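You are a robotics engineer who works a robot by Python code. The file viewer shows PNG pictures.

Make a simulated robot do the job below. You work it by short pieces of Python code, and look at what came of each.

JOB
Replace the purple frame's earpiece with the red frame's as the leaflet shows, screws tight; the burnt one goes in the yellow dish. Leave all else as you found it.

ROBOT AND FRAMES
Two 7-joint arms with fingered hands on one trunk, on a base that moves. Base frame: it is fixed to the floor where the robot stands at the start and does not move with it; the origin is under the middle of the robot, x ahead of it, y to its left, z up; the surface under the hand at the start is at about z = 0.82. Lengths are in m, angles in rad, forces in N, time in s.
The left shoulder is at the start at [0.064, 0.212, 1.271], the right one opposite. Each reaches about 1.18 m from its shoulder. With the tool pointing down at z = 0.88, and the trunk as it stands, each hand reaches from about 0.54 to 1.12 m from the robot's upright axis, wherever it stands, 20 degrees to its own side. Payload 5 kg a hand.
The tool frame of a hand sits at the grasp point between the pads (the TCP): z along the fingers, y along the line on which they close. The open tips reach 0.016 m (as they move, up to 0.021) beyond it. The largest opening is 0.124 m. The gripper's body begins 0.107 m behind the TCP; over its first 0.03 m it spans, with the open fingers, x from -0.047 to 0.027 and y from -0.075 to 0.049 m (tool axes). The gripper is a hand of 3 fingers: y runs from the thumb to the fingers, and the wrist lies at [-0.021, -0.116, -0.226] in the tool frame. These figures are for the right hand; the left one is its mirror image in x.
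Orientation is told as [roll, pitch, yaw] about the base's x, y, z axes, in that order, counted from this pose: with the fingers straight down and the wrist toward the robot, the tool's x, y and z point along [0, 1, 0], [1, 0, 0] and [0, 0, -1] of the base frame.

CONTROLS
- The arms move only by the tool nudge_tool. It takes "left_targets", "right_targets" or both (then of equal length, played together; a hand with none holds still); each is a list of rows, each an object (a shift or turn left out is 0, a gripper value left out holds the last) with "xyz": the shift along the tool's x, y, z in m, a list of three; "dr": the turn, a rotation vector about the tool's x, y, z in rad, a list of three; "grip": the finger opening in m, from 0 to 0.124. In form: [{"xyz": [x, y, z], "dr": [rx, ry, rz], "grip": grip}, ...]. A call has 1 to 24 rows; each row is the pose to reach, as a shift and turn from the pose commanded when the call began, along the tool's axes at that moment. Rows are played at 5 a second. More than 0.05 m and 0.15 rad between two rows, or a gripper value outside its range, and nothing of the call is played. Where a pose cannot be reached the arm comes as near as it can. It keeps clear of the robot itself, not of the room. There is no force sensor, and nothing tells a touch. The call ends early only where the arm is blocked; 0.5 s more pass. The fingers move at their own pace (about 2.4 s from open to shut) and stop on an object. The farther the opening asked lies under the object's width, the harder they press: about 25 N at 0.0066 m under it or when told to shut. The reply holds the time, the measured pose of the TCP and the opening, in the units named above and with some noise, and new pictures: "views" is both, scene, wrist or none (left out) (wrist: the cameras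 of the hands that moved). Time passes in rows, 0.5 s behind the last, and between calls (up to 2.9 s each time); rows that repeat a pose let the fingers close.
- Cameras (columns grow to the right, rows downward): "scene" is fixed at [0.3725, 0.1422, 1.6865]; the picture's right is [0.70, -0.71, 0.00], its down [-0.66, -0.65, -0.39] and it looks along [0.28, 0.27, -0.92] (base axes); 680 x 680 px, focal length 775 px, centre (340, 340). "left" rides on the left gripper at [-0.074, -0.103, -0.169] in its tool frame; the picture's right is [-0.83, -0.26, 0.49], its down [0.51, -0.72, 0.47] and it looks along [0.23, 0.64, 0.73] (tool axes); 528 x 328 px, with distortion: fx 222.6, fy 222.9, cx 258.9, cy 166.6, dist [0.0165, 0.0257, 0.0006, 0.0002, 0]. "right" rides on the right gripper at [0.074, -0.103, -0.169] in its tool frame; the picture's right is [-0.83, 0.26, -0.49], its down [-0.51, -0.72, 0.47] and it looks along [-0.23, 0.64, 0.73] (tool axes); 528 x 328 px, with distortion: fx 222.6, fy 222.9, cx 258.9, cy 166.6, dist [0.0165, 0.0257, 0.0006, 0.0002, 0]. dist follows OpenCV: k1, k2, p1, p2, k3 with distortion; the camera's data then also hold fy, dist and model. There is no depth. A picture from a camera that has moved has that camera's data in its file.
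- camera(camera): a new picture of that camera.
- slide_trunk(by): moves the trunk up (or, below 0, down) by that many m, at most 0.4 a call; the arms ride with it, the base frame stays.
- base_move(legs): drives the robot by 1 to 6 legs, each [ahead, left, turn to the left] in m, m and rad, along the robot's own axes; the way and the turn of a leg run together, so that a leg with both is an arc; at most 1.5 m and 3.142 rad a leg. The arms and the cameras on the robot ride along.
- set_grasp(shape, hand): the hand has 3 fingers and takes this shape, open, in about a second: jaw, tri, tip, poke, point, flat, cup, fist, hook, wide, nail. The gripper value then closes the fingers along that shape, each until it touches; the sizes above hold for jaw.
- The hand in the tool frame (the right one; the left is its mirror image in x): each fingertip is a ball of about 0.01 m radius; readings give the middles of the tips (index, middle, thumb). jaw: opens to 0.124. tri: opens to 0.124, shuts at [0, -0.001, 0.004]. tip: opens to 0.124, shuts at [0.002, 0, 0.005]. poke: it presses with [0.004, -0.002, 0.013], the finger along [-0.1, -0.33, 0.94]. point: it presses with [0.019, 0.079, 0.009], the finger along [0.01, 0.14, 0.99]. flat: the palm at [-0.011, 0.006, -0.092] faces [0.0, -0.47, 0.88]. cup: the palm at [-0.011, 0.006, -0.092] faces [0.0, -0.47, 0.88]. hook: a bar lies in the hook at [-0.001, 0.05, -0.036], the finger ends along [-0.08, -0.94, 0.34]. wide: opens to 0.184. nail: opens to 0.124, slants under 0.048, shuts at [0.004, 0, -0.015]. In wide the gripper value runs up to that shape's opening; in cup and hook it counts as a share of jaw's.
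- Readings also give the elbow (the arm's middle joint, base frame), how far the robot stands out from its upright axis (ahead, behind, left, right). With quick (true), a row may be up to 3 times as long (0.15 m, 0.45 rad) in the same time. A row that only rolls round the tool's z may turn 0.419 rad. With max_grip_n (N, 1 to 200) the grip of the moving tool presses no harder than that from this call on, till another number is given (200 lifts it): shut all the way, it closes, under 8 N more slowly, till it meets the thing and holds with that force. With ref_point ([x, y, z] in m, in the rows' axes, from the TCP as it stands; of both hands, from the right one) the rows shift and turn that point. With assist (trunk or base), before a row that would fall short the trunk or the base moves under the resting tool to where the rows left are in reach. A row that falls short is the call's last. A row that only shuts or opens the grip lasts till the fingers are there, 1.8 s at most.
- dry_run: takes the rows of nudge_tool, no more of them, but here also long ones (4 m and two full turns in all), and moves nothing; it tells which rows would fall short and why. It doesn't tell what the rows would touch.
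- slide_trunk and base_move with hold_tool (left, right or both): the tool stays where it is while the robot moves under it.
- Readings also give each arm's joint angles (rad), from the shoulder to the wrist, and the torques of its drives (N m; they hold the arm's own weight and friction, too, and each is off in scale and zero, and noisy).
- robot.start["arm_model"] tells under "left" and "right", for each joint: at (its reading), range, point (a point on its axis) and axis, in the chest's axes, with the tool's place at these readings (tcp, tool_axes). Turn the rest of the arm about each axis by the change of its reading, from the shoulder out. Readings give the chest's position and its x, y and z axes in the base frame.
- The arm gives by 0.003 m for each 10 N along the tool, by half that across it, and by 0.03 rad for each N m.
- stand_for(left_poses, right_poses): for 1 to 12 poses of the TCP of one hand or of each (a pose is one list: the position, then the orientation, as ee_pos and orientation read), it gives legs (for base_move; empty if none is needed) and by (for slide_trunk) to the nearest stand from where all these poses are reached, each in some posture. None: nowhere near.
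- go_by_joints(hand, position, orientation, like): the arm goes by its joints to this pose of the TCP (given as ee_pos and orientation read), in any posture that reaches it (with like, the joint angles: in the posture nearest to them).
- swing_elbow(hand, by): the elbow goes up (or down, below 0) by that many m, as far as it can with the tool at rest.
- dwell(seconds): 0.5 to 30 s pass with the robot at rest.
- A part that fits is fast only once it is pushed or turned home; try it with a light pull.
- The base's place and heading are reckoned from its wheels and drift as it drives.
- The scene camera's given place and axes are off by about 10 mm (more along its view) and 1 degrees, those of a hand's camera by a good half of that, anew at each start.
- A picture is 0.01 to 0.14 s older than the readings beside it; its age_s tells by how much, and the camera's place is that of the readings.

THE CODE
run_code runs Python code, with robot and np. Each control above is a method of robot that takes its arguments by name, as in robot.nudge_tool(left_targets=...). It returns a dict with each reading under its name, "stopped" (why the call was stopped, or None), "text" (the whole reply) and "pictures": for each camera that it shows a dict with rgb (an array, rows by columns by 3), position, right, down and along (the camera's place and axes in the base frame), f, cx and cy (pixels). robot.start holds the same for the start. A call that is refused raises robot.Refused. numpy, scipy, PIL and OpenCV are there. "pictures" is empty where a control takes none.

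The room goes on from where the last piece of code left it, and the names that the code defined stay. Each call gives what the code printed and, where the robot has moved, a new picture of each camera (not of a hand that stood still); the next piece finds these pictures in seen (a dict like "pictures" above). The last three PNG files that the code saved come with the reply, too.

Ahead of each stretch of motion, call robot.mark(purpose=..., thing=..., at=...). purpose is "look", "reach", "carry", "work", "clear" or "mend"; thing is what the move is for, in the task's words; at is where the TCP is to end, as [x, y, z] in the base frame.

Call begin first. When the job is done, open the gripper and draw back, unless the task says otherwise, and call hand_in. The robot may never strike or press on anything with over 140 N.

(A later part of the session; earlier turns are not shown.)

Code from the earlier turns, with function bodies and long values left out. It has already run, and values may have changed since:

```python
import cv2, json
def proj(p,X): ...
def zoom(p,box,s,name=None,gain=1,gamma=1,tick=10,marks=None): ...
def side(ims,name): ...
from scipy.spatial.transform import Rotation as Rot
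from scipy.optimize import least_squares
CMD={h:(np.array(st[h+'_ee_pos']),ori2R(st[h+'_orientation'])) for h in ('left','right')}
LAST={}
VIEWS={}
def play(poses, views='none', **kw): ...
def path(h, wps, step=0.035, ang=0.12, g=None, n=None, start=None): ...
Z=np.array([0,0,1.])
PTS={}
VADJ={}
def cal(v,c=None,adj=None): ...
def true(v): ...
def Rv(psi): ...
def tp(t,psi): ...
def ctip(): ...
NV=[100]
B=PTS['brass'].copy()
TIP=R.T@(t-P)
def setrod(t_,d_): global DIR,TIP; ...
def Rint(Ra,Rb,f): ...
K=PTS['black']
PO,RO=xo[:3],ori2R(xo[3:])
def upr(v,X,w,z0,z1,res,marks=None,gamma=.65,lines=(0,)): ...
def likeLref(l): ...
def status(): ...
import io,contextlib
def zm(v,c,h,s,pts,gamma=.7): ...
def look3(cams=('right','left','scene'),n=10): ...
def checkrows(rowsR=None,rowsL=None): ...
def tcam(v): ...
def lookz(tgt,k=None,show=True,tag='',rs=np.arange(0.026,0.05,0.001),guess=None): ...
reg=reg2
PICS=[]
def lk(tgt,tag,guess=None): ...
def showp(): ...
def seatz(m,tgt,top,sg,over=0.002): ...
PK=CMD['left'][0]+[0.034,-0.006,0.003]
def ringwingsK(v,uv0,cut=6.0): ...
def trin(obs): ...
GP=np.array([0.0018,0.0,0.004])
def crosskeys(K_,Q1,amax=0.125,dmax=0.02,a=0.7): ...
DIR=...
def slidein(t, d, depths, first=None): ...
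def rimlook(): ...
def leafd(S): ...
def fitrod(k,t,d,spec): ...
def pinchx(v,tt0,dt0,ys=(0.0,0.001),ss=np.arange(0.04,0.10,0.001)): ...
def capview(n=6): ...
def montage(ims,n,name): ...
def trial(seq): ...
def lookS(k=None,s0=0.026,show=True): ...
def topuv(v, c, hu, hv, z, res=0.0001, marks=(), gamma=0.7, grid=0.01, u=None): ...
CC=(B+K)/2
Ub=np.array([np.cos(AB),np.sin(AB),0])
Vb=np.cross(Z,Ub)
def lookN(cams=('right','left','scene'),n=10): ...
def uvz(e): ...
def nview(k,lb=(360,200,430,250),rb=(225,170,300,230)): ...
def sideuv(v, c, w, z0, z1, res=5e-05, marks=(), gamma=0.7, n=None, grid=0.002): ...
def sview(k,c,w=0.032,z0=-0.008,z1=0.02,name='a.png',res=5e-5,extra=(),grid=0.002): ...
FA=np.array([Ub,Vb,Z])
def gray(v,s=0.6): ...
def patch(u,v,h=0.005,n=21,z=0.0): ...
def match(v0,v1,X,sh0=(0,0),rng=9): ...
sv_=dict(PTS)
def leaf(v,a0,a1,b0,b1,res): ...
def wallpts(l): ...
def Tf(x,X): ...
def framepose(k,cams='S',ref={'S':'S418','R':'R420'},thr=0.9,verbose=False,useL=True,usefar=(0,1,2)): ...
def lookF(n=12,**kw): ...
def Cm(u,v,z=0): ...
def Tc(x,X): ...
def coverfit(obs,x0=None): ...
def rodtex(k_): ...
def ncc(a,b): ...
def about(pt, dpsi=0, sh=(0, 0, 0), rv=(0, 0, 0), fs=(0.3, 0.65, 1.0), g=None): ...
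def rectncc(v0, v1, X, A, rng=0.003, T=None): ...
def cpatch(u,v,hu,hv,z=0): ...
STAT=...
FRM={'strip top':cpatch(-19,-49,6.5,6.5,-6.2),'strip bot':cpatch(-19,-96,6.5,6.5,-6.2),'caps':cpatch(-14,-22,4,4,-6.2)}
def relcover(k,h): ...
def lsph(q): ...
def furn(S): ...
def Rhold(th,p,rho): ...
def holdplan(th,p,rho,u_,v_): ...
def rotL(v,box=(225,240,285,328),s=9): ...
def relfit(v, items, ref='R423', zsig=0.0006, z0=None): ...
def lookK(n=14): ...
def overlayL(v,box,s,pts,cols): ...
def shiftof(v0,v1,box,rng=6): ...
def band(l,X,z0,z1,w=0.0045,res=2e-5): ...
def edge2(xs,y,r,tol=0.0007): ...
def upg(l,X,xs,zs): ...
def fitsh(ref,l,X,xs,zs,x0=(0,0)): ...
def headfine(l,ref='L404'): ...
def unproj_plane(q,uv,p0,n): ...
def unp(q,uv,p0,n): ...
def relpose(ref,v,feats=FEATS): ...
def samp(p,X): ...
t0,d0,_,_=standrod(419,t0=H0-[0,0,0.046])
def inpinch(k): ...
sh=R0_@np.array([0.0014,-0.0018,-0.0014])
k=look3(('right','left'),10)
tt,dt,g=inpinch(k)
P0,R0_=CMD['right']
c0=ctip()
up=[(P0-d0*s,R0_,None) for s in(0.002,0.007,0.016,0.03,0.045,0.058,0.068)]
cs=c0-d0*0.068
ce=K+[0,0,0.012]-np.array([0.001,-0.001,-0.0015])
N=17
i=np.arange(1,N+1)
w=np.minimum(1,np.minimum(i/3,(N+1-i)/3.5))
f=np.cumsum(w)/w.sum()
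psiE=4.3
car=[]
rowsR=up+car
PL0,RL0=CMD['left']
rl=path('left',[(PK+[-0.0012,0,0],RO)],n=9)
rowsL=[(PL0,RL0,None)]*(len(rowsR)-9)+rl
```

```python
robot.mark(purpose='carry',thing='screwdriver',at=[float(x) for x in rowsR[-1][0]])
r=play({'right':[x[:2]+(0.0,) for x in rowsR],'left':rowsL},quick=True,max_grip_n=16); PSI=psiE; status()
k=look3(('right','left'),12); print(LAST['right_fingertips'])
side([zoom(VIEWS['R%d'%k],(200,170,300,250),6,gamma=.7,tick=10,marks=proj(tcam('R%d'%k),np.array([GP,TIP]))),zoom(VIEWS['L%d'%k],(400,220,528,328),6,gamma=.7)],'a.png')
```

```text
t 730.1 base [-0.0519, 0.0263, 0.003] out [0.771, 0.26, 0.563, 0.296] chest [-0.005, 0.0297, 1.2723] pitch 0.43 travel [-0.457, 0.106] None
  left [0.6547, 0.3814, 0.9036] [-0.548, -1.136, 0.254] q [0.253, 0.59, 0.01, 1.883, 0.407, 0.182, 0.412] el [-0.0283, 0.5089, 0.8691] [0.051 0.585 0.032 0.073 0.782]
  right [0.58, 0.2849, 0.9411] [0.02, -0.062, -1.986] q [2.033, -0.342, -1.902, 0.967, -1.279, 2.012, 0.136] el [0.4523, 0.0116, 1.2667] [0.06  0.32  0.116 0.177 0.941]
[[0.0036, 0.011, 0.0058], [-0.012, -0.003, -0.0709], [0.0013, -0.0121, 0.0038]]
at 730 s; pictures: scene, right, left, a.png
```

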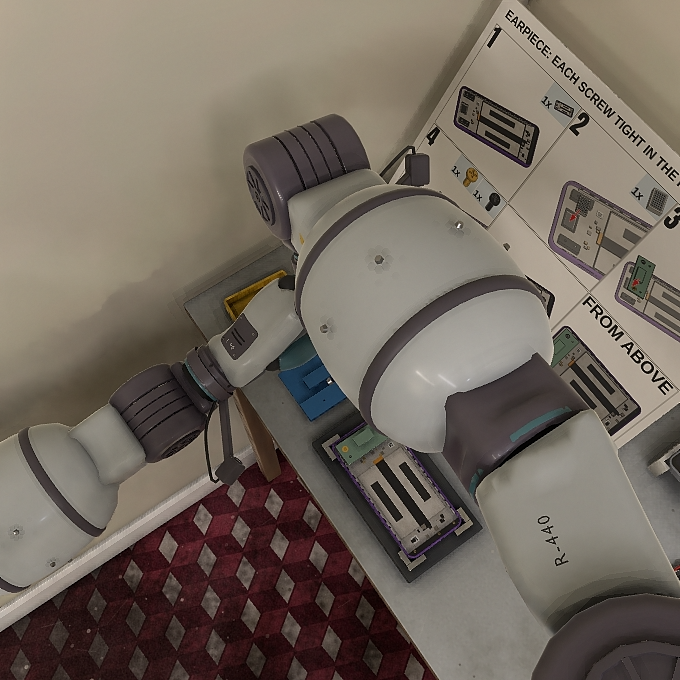

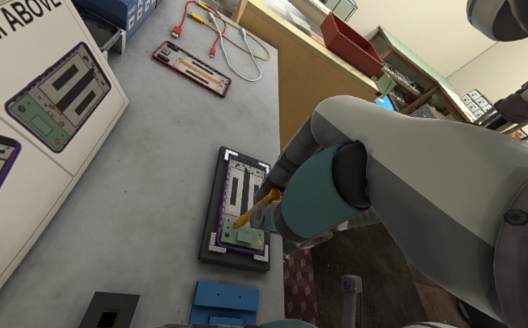

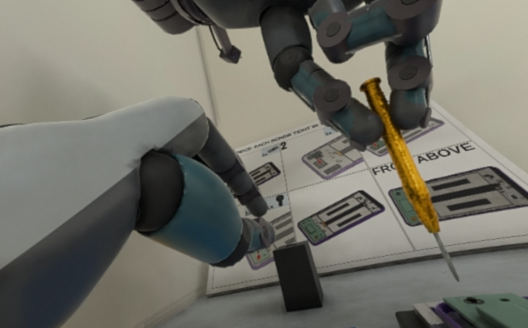

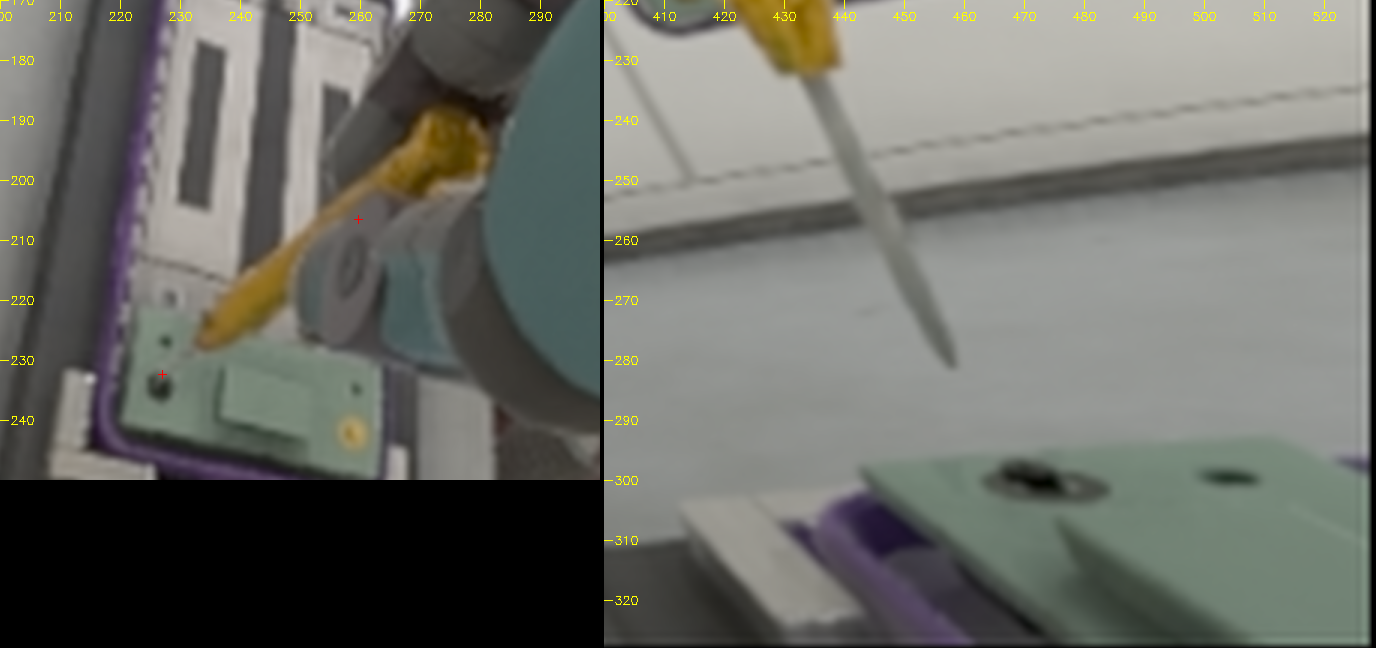

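```python
print(list(FRM),list(STAT))
for v in('S418','S445','S446'): VADJ[v]=np.zeros(6)
def scn(v,h=0.0,ref='S418'):
    T=lambda X:X+[0,0,h*1e-3]; b=np.mean([rectncc(ref,v,STAT[n],FA[:2],rng=0.002)[0] for n in STAT if 'brk' in n and 'top' in n],0); out={}
    for n,X in FRM.items(): s,c=rectncc(ref,v,X,FA[:2],rng=0.002); out[n]=(np.round(s-b,2).tolist(),c)
    for n,X in{'cB':cpatch(-30,-15.5,2.5,2.5),'ringB':cpatch(-24,0,4.5,4.5),'block':cpatch(0,-1,13,8,2),'ringK':cpatch(24,0,4.5,4.5),'cK':cpatch(30,-15.5,2.5,2.5)}.items(): s,c=rectncc(ref,v,X,FA[:2],rng=0.002,T=T); out[n]=(np.round(s-b,2).tolist(),c)
    print(v,'brackets',np.round(b,2),out)
scn('S445',1.2); scn('S446',1.2)
side([topuv(v,CC,0.034,0.02,0.8429,res=8e-5,marks=[B+[0,0,0.0012],K+[0,0,0.0012]]) for v in('S418','S446')],'a.png')
```

```text
['strip top', 'strip bot', 'caps'] ['brk near-top', 'brk near-top2', 'hole1', 'holder corner']
S445 brackets [-0.03  0.  ] {'strip top': ([-0.48, -0.12], np.float64(0.98)), 'strip bot': ([-0.61, -0.15], np.float64(0.99)), 'caps': ([-0.49, -0.22], np.float64(0.96)), 'cB': ([-0.77, -1.08], np.float64(0.84)), 'ringB': ([-0.28, -0.39], np.float64(0.73)), 'block': ([-0.37, -0.45], np.float64(0.91)), 'ringK': ([-0.46, -0.4], np.float64(0.92)), 'cK': ([-0.53, -0.74], np.float64(0.95))}
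S446 brackets [0. 0.] {'strip top': ([-0.5, -0.12], np.float64(0.98)), 'strip bot': ([-0.64, -0.16], np.float64(0.99)), 'caps': ([-0.54, -0.22], np.float64(0.96)), 'cB': ([-0.8, -0.98], np.float64(0.84)), 'ringB': ([-0.28, -0.4], np.float64(0.7)), 'block': ([-0.34, -0.42], np.float64(0.93)), 'ringK': ([-0.49, -0.42], np.float64(0.91)), 'cK': ([-0.51, -0.64], np.float64(0.94))}
at 730 s; pictures: a.png
```

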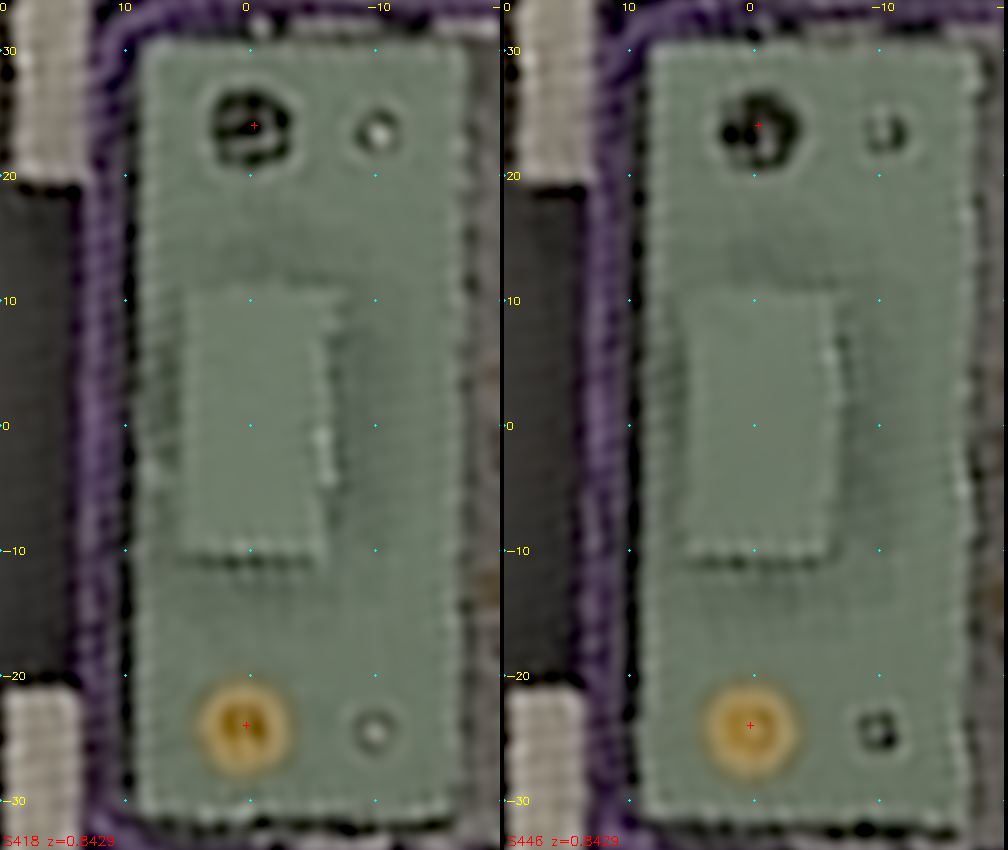

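```python
K0_,B0_=K.copy(),B.copy(); fsh=(-0.52*Ub-0.16*Vb)*1e-3; csh=(-0.45*Ub-0.55*Vb+1.2*Z)*1e-3
for n_ in('brass','black','pinb','pink'): PTS[n_]=sv_[n_]+csh
PTS['strB']=sv_['strB']+fsh
Kt=K0_+fsh; Bt=B0_+fsh
l='L449'; q1=relpose('L404',l)
def setcam(l,q1):
    # make cal(l) equal to the camera q1
    VADJ[l]=np.zeros(6); X=np.array([K0_+np.array(d_) for d_ in([0,0,0],[.03,0,0],[0,.03,0],[0,0,.05],[.2,0,.05],[.2,.1,0],[0,-.02,.03])]); Y=proj(q1,X)
    s=least_squares(lambda a:(proj(cal(VIEWS[l],None,a),X)-Y).ravel(),np.zeros(6),x_scale=1e-3); VADJ[l]=s.x; print('res %.3f'%np.abs(s.fun).max(),np.round(s.x*1e3,1))
VIEWS[l]['cx'],VIEWS[l]['cy']=VIEWS['L404']['cx'],VIEWS['L404']['cy']; setcam(l,q1); LR=l
LFEAT=lambda l: ringwingsK(l,proj(cal(LR),K0_+csh))
print(LFEAT(l),proj(cal(l),K0_+csh))
m=lk(Kt,'back') if False else None
t,d,tt,dt=lookz(Kt,k=449)
```

```text
L449 12 rms 0.070 [-1.91 -0.34  0.88 -3.39  0.35 -1.26]
res 0.000 [-0.1  1.6  1.6  0.3  2.3  1.9]
[473.6989 300.9676] [473.5231 301.2505]
 449 t 730.1 psi 4.30 9 rms 0.16 [ 2.1  0.2 -2.5  0.9  0.3  2.5] 
  tip-tgt [ 3.68 -0.37  8.58] lean [0.002 0.006] tip in tool [ 0.4 -5.4 87.5] at pinch [2.  0.3] true-cmd [ 3.9 -1.7 -3.6] gap 0.0005
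at 730 s; pictures: a.png
```

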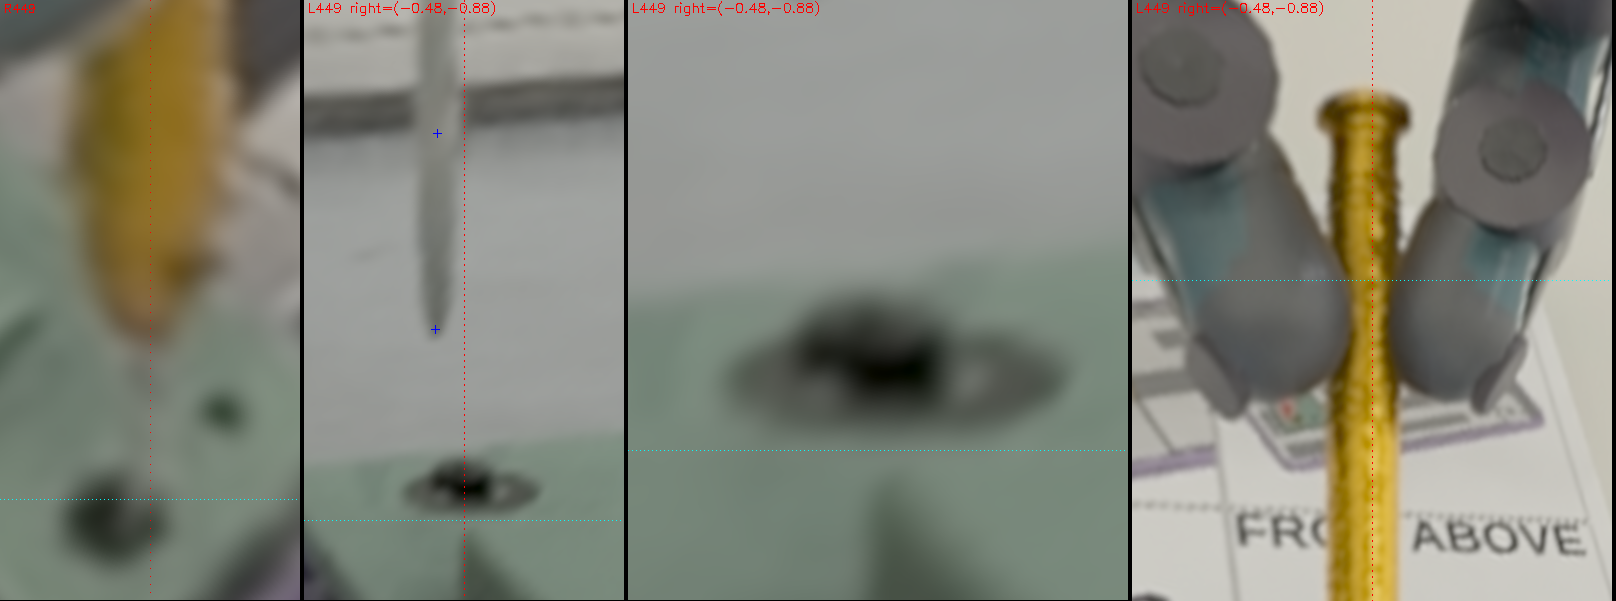

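```python
robot.mark(purpose='reach',thing='black screw',at=[float(x) for x in tp(Kt+[0,0,0.0024],PSI)[0]])
m=(t,d,tt,dt); PICS.clear(); m=seatz(m,Kt,0.0024,1); showp()
```

```text
hover  450 t731 psi 4.36 tip [-2.7  0.9  5.5] tool [-1.2 -5.4 87.6] pinch [3.2 0.6] bias [ 2.6 -1.  -2.4] lean [-0.042  0.022] el 1.27 q6 2.01
hover  451 t732 psi 4.42 tip [ 1.5 -1.4  3.6] tool [-0.3 -5.1 87.3] pinch [1.6 0.4] bias [ 3.3 -1.8 -3.4] lean [ 0.009 -0.004] el 1.27 q6 2.01
hover  452 t733 psi 4.46 tip [0.5 1.2 4.9] tool [ 0.3 -5.1 87.2] pinch [1.5 0.2] bias [ 3.2 -0.4 -3. ] lean [0.007 0.001] el 1.27 q6 2.00
land   453 t734 psi 4.51 tip [-0.  -0.1  2.6] tool [-0.2 -5.2 87.7] pinch [2.3 1. ] bias [ 3.7 -1.  -0.4] lean [-0.008  0.016] el 1.26 q6 2.01
at 734 s; pictures: scene, right, a.png
```

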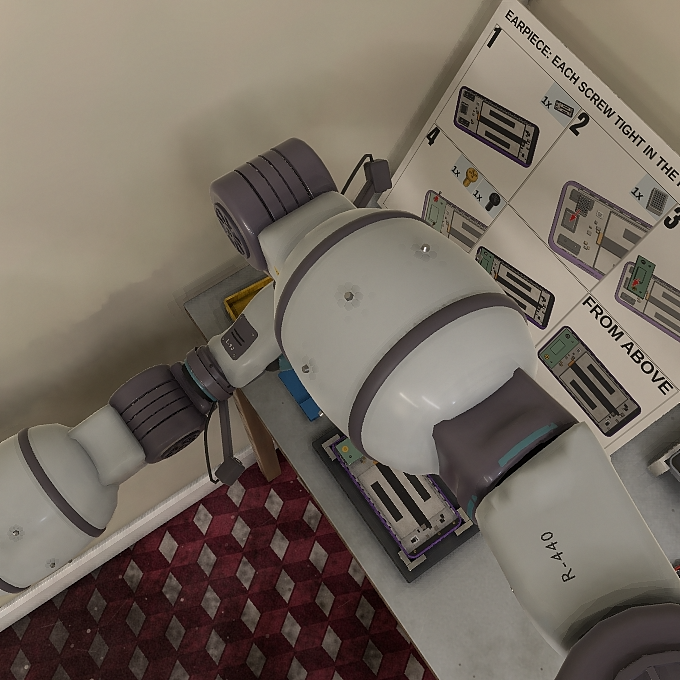

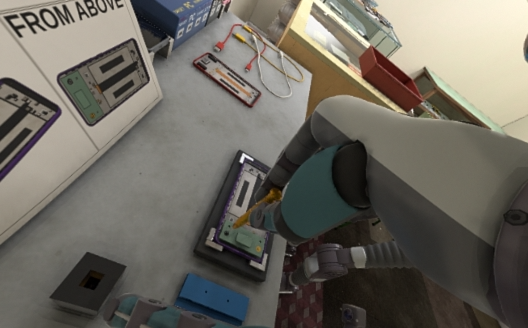

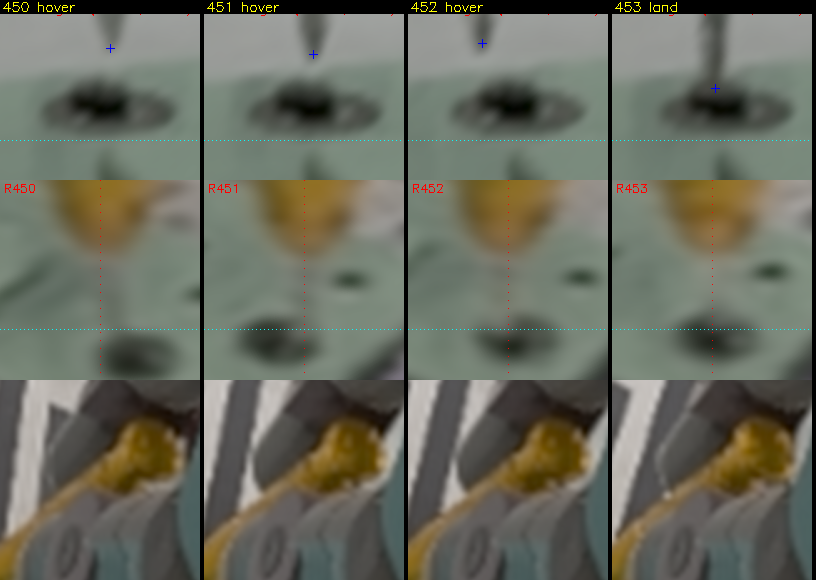

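```python
def freestroke(p1=7.4,dxy=(0.0027,0.0),dz=-0.0011,lifts=(0.0004,0.0011,0.002,0.003,0.0042,0.0056,0.007,0.008),N=24):
    global PSI
    p0=PSI; c0=ctip(); i=np.arange(1,N+1); w=np.minimum(1,np.minimum(i/2.5,(N+1-i)/2.5)); f=np.cumsum(w)/w.sum(); L=np.r_[np.zeros(N-len(lifts)),lifts]
    rows=[tp(c0+np.r_[np.array(dxy)*x,dz*min(1,0.3+x*1.2)+l_],p0+(p1-p0)*x) for x,l_ in zip(f,L)]
    r=play({'right':rows}); PSI=p1; return r
setrod((m[2]+TIP)/2,DIR); TIPZ=TIP.copy()
robot.mark(purpose='work',thing='black screw',at=[float(x) for x in tp(Kt+[0,0,0.008],7.4)[0]])
r=freestroke(); m=lk(Kt,'lift'); k=NV[0]+100
side([upr(v,Kt,0.006,-0.002,0.012,2.5e-5,None,lines=()) for v in('L452','L%d'%k)],'b.png'); showp()
```

```text
lift   454 t739 psi 7.40 tip [ 1.1 -2.1  7.8] tool [-0.2 -6.8 87. ] pinch [1.3 0.9] bias [ 2.2 -1.2 -2.7] lean [-0.022 -0.023] el 1.30 q6 0.60
at 739 s; pictures: scene, right, b.png, a.png
```

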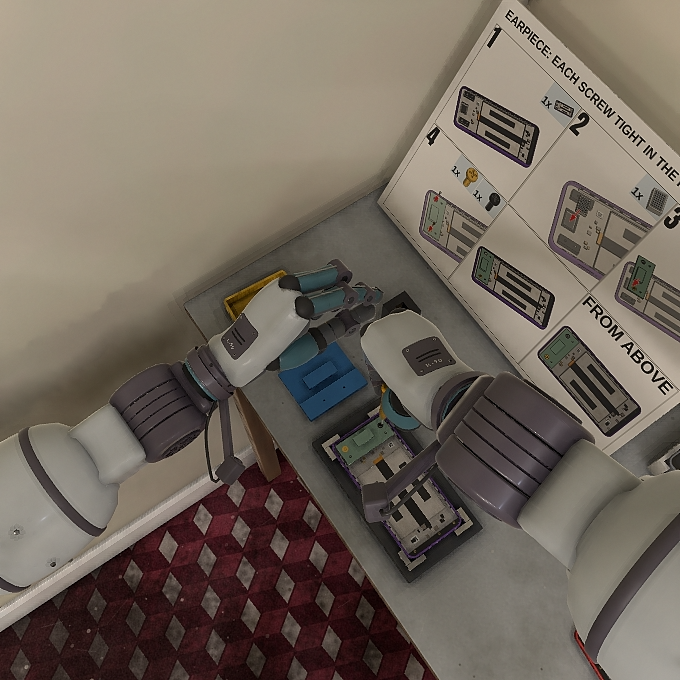

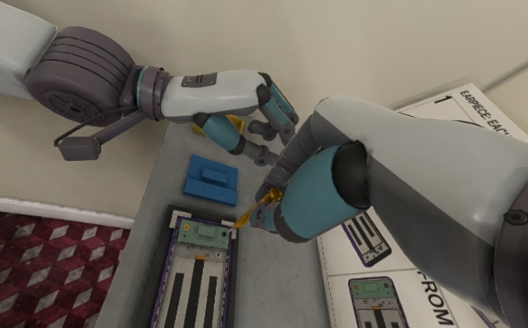

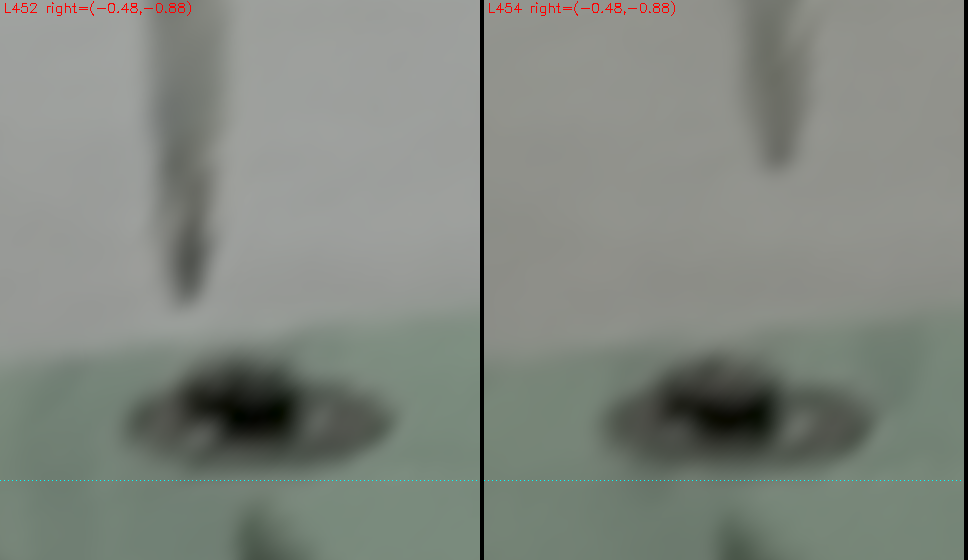

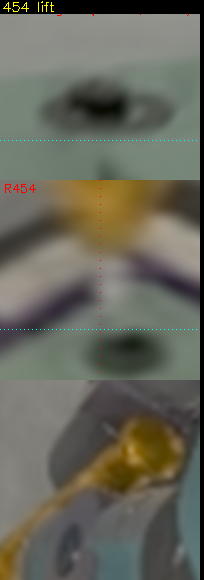

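```python
def headfine2(l,ref='L449'):
    xs=np.r_[np.arange(-0.0024,-0.0007,1e-4),np.arange(0.0007,0.0022,1e-4)]; h,c=fitsh(ref,l,Kt,xs,np.arange(0.0018,0.0036,1e-4))
    xr=np.r_[np.arange(-0.0040,-0.0020,1e-4),np.arange(0.0026,0.0047,1e-4)]; r,c2=fitsh(ref,l,Kt,xr,np.arange(-0.0004,0.0026,1e-4))
    xf=np.arange(-0.016,-0.009,1e-4); f,c3=fitsh(ref,l,Kt,xf,np.arange(-0.004,0.0005,1e-4))
    print(l,'head',np.round(h,2),'ring',np.round(r,2),'frame',np.round(f,2),'%.3f %.3f %.3f'%(c,c2,c3))
for k_ in range(450,455): headfine2('L%d'%k_)
side([upr(v,Kt,0.018,-0.005,0.005,4e-5,None,lines=()) for v in('L454',)],'b.png')
```

```text
L450 head [0.03 0.  ] ring [0.01 0.01] frame [0.11 0.03] 0.992 0.973 0.994
L451 head [ 0.14 -0.06] ring [ 0.09 -0.04] frame [ 0.23 -0.04] 0.989 0.955 0.996
L452 head [0.18 0.03] ring [0.05 0.02] frame [0.17 0.05] 0.996 0.975 0.994
L453 head [ 0.3  -0.01] ring [0.22 0.02] frame [0.52 0.07] 0.986 0.924 0.997
L454 head [-0.05 -0.  ] ring [-0.01 -0.01] frame [-0.04  0.08] 0.991 0.973 0.994
at 739 s; pictures: b.png
```

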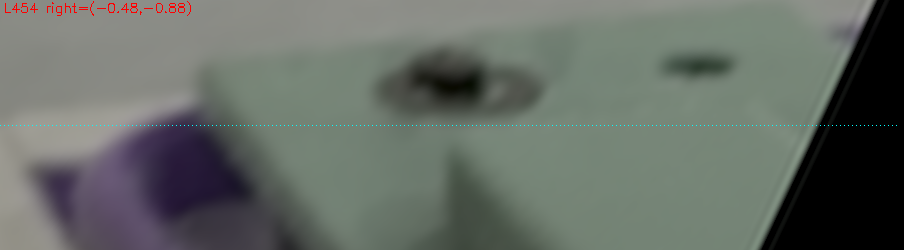

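```python
def tipmove(m,goals,dps=0.0,**kw):
    # goals: true tip places, one a row
    global PSI,TIPZ
    t,d,tt,dt=m; P0,R0_=CMD['right']; c=P0+R0_@tt; rows=[]
    for i,g in enumerate(goals): R=Rot.from_rotvec(Z*dps*(i+1)).as_matrix()@R0_; rows.append((c+(np.array(g)-t)-R@tt,R,None))
    TIPZ=tt.copy(); r=play({'right':rows},**kw); PSI+=dps*len(goals); return r
W3=lambda X,u,v,z: X+1e-3*(u*Ub+v*Vb+z*Z)
robot.mark(purpose='work',thing='black screw',at=[float(x) for x in tp(W3(Kt,0,1,2.2),PSI)[0]])
tipmove(m,[W3(Kt,0.8,1,7),W3(Kt,0.3,3.6,5.5),W3(Kt,0,3.8,3.4),W3(Kt,0,3.8,2.4)]); m=lk(Kt,'beside'); print(uvz(m[0]-Kt)); headfine2('L%d'%(NV[0]+100)); showp()
```

```text
beside 455 t740 psi 7.40 tip [-4.6  5.5  2.4] tool [ 4.  -6.8 88.7] pinch [1.2 0.9] bias [ 0.7 -1.4 -1.1] lean [-0.068  0.001] el 1.29 q6 0.60
[-5.56  4.54  2.39]
L455 head [ 0.92 -0.14] ring [ 0.81 -0.24] frame [ 1.1  -0.11] 0.992 0.623 0.994
at 740 s; pictures: scene, right, a.png
```

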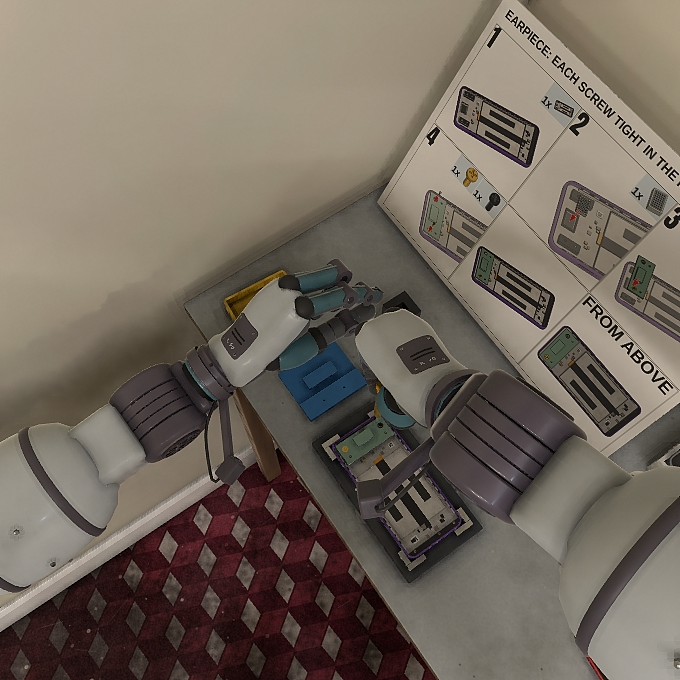

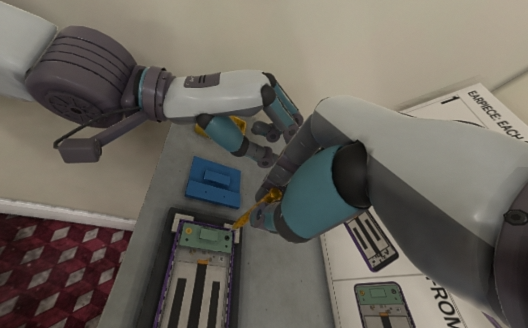

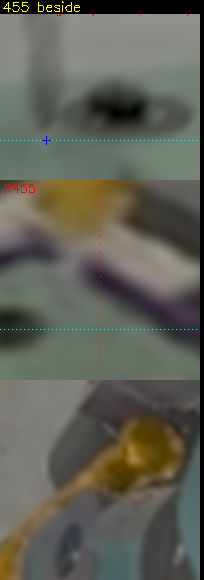

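```python
def LFEAT(l):
    if l==LR: return np.zeros(2)
    return shiftof(LR,l,(428,300,447,316),rng=4)[0]*1.1
l='L455'; print(likeLref(l)); headfine2(l)
TIPZ=np.array([-0.0002,-0.0068,0.087])
t,d,tt,dt=lookz(Kt,k=455); print(uvz(t-Kt)); P,R=true('R455'); print('by model',uvz(P+R@TIPZ-Kt))
```

```text
[1.243 1.056]
L455 head [-0.04  0.02] ring [ 0.03 -0.07] frame [-0.04  0.05] 0.991 0.640 0.994
 455 t 740.4 psi 7.40 8 rms 0.13 [-0.2 -0.1 -0.8  0.8  0.3  0.6] 
  tip-tgt [-3.63  6.08  2.62] lean [-0.073 -0.002] tip in tool [ 3.4 -5.8 88.5] at pinch [0.4 2.2] true-cmd [ 1.1 -1.6 -1.2] gap 0.0008
[-4.7   5.3   2.62]
by model [-1.51  3.31  3.93]
at 740 s; pictures: a.png
```

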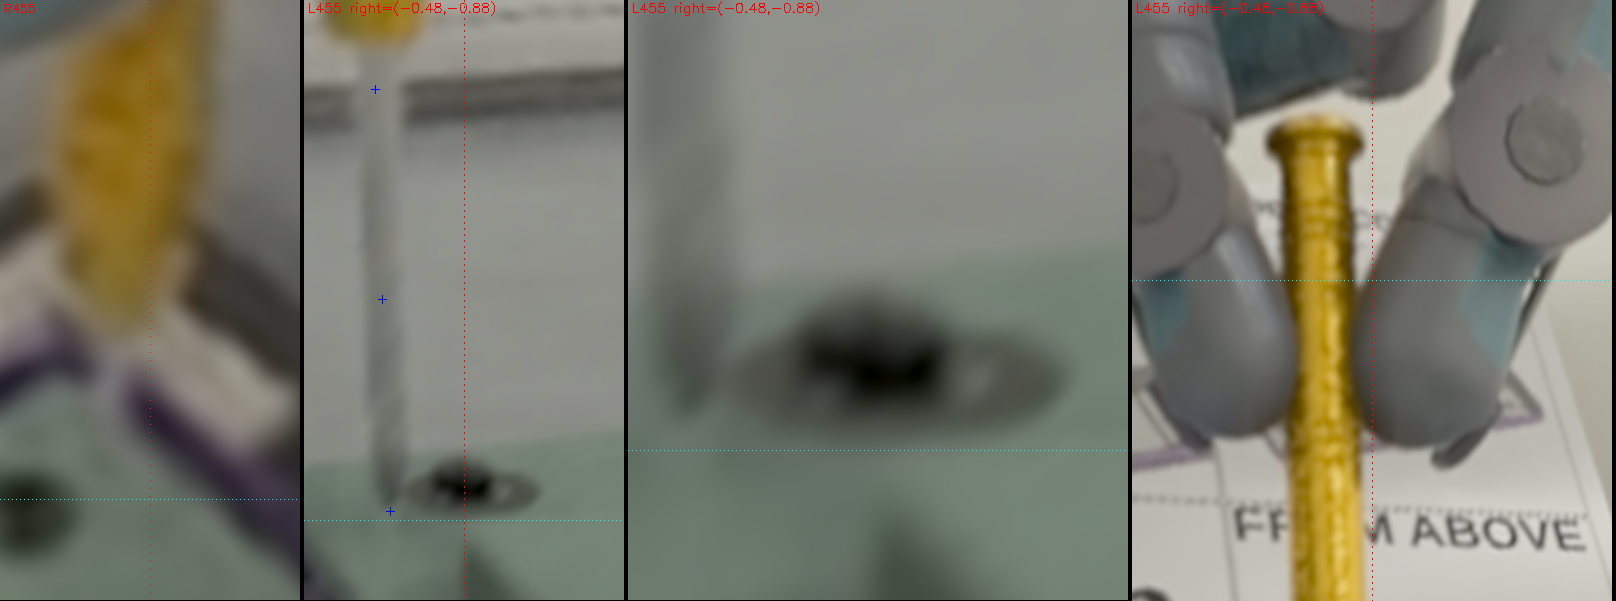

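```python
ims=[]
for k_ in(454,455):
    r_='R%d'%k_; P,R=true(r_); tt=np.array([-0.0002,-0.0068,0.087]); dn=tt-np.array([0.0013,0.0009,0.004]); dn/=np.linalg.norm(dn)
    X=np.array([P+R@(tt-s*dn) for s in(0,0.01,0.0223,0.03,0.04,0.05,0.06,0.11)]+[W3(Kt,0,0,2.6)]); q=cal(r_)
    ims.append(zm(r_,(240,220),24,14,proj(q,X))); print(np.round(VADJ[r_]*1e3,1),uvz(X[0]-Kt),np.round(proj(tcam(r_),np.array([tt])),2))
side(ims,'a.png')
q=cal('L455'); 
for k_ in(454,455):
    P,R=true('R%d'%k_); X=np.array([P+R@(tt-s*dn) for s in(0,0.01,0.0223,0.03,0.04,0.05,0.06,0.11)]); ims[k_-454]=upr('L%d'%k_,Kt,0.008,-0.002,0.04,6e-5,X,lines=())
side(ims,'b.png')
```

```text
[-0.   0.3 -2.8  0.2 -2.5  1. ] [ 1.42 -1.85  7.75] [[226.43 233.64]]
[-0.2 -0.1 -0.8  0.8  0.3  0.6] [-1.51  3.31  3.93] [[226.43 233.64]]
at 740 s; pictures: a.png, b.png
```

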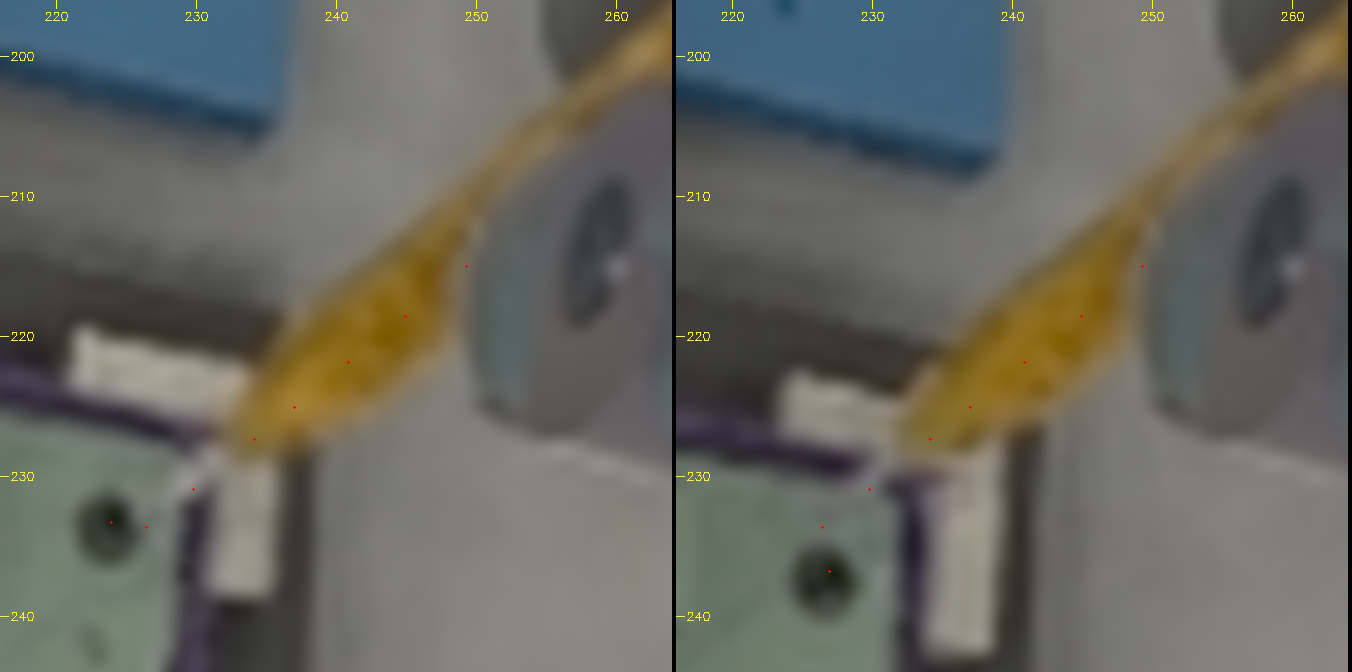

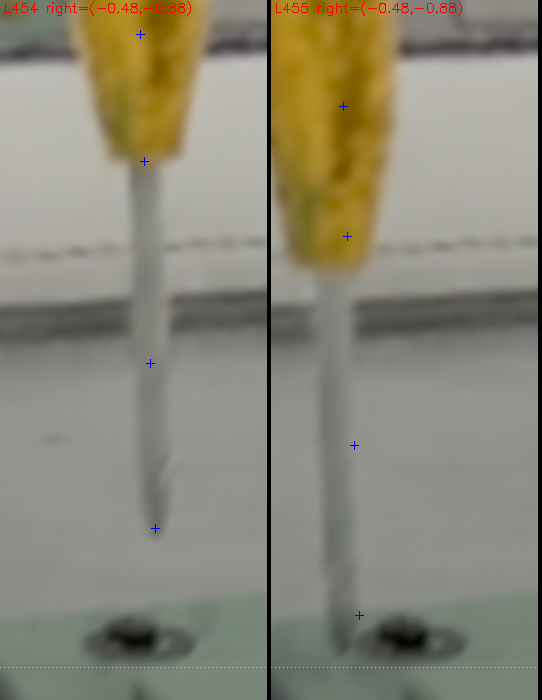

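```python
tt=np.array([-0.0002,-0.0068,0.087]); m=(W3(Kt,-0.9,4.1,1.8),None,tt,None)
tipmove(m,[W3(Kt,-0.3,3.0,2.0),W3(Kt,0.1,1.6,2.1),W3(Kt,0.2,0.4,2.2)])
k=look3(('right','left'),14); l='L%d'%k; print(likeLref(l)); headfine2(l)
with contextlib.redirect_stdout(io.StringIO()): reg('R%d'%k)
P,R=true('R%d'%k); print(uvz(P+R@tt-Kt))
side([upr(v,Kt,0.007,-0.002,0.009,2.5e-5,None,lines=()) for v in('L455',l)]+[zm('R%d'%k,(232,230),14,16,[])],'b.png')
```

```text
[1.001 0.737]
L456 head [-0.31 -0.28] ring [ 0.01 -0.07] frame [-0.01  0.04] 0.948 0.958 0.993
[-1.27  1.22  2.58]
at 741 s; pictures: scene, right, b.png
```

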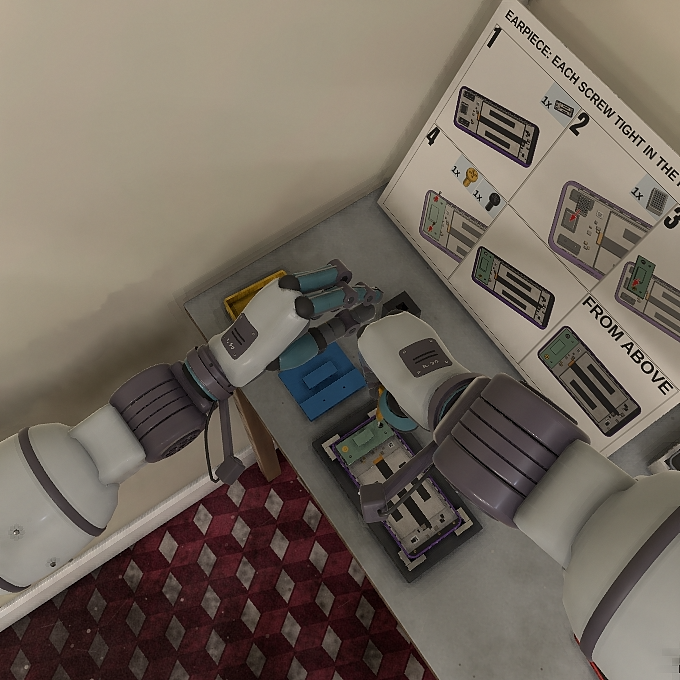

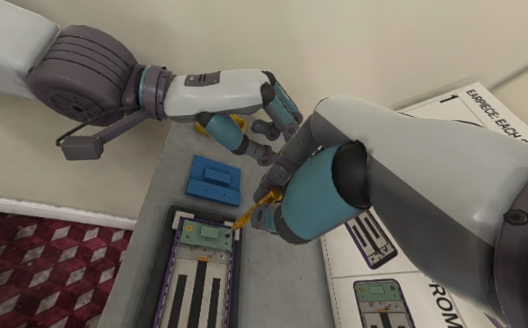

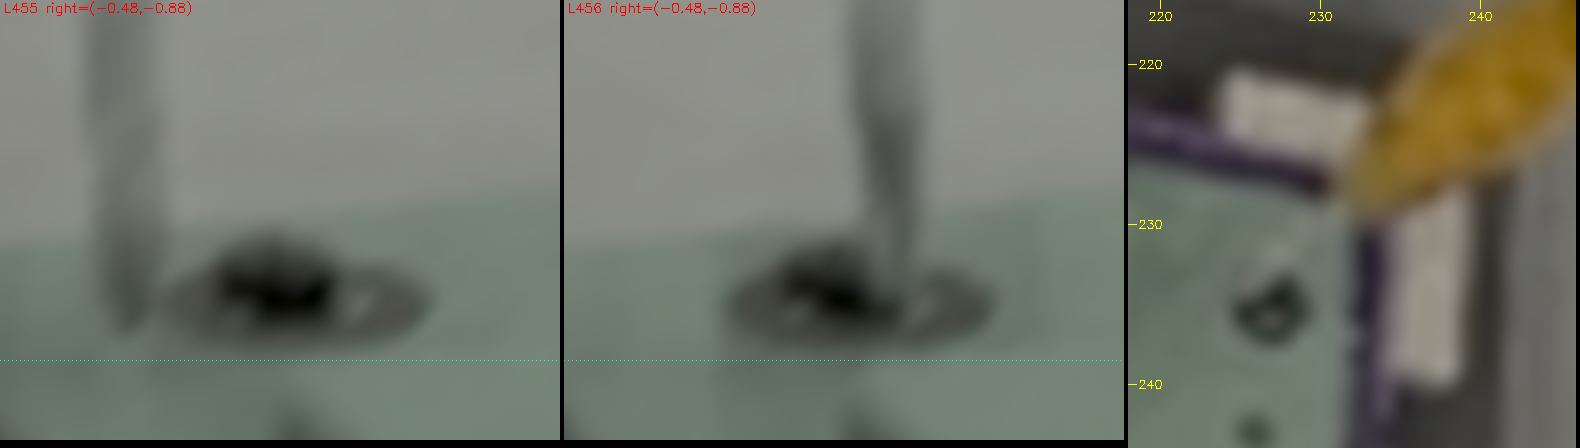

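```python
m=(W3(Kt,-2.6,-0.4,2.2),None,tt,None)
tipmove(m,[W3(Kt,-2.6,0.8,2.1),W3(Kt,-1.6,1.3,2.0),W3(Kt,-0.3,1.2,2.0),W3(Kt,0.7,0.8,2.0)])
k=look3(('right','left'),14); l='L%d'%k; print(likeLref(l)); headfine2(l)
with contextlib.redirect_stdout(io.StringIO()): reg('R%d'%k)
P,R=true('R%d'%k); print(uvz(P+R@tt-Kt))
side([upr(v,Kt,0.007,-0.002,0.009,2.5e-5,None,lines=()) for v in('L455',l)]+[zm('R%d'%k,(232,230),14,16,[])],'b.png')
```

```text
[1.43  0.649]
L457 head [ 0.03 -0.09] ring [-0.14 -0.01] frame [-0.05  0.03] 0.856 0.838 0.992
[1.37 2.07 2.84]
at 742 s; pictures: scene, right, b.png
```

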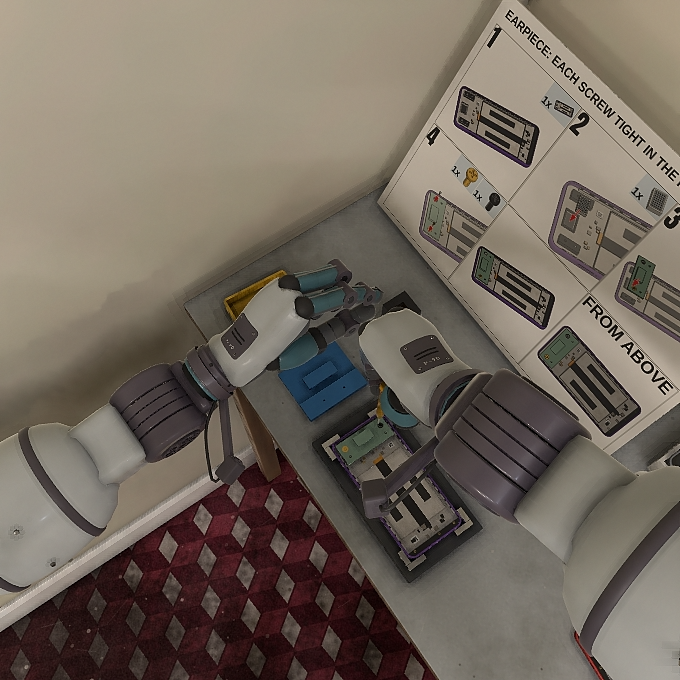

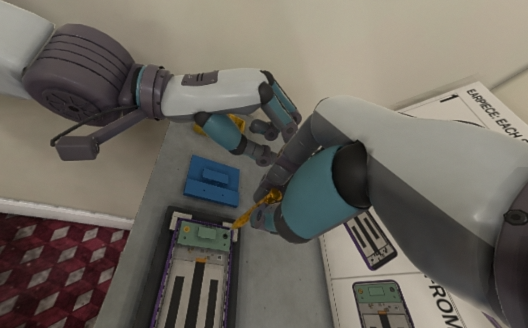

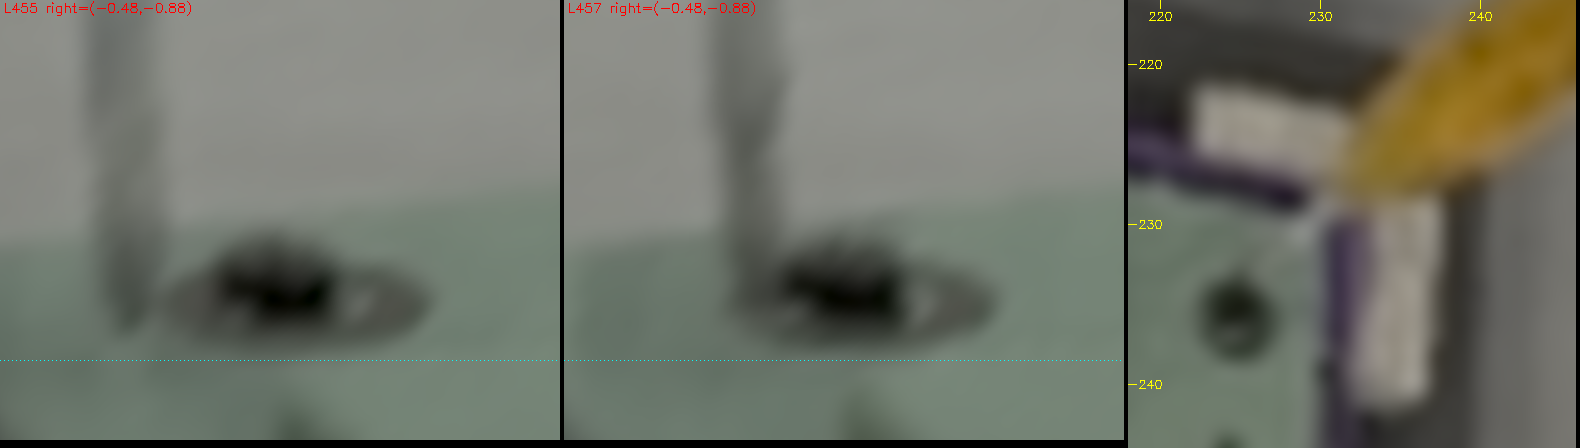

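```python
m=(W3(Kt,0.7,2.2,2.0),None,tt,None)
tipmove(m,[W3(Kt,0.5,1.4,2.0),W3(Kt,0.2,0.5,2.0)])
k=look3(('right','left'),14); l='L%d'%k; print(likeLref(l)); headfine2(l)
with contextlib.redirect_stdout(io.StringIO()): reg('R%d'%k)
P,R=true('R%d'%k); print(uvz(P+R@tt-Kt))
side([upr(v,Kt,0.007,-0.002,0.009,2.5e-5,None,lines=()) for v in('L455',l)]+[zm('R%d'%k,(232,230),14,16,[])],'b.png')
```

```text
[0.484 0.66 ]
L458 head [ 0.1  -0.02] ring [-0.07 -0.01] frame [-0.03  0.03] 0.966 0.942 0.992
[2.39 0.22 3.33]
at 743 s; pictures: scene, b.png
```

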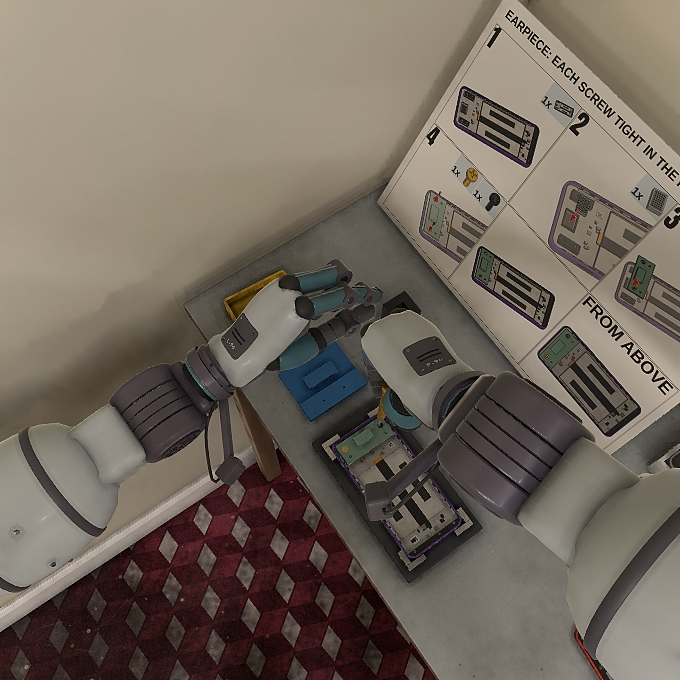

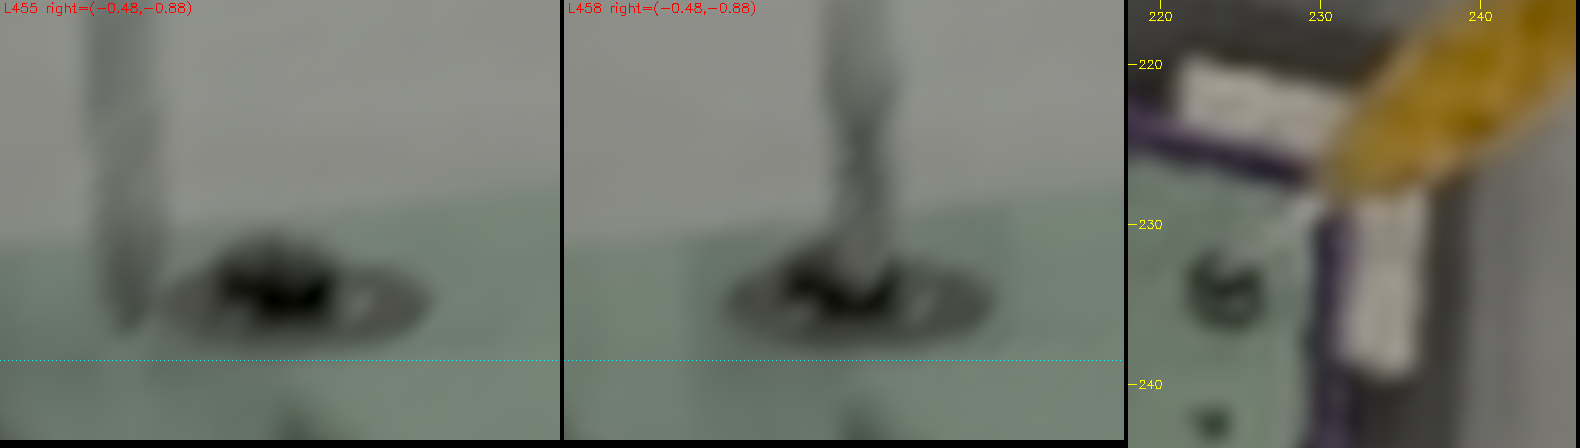

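```python
ims=[]
for k_ in(425,426,427,428,429,430,432,435):
    im=zoom(VIEWS['L%d'%k_],(370,205,450,250),9,gamma=.6,tick=0); cv2.putText(im,str(k_),(5,20),0,.7,(255,255,0),2); ims.append(im)
montage(ims,2,'a.png')
```

```text
at 743 s; pictures: a.png
```

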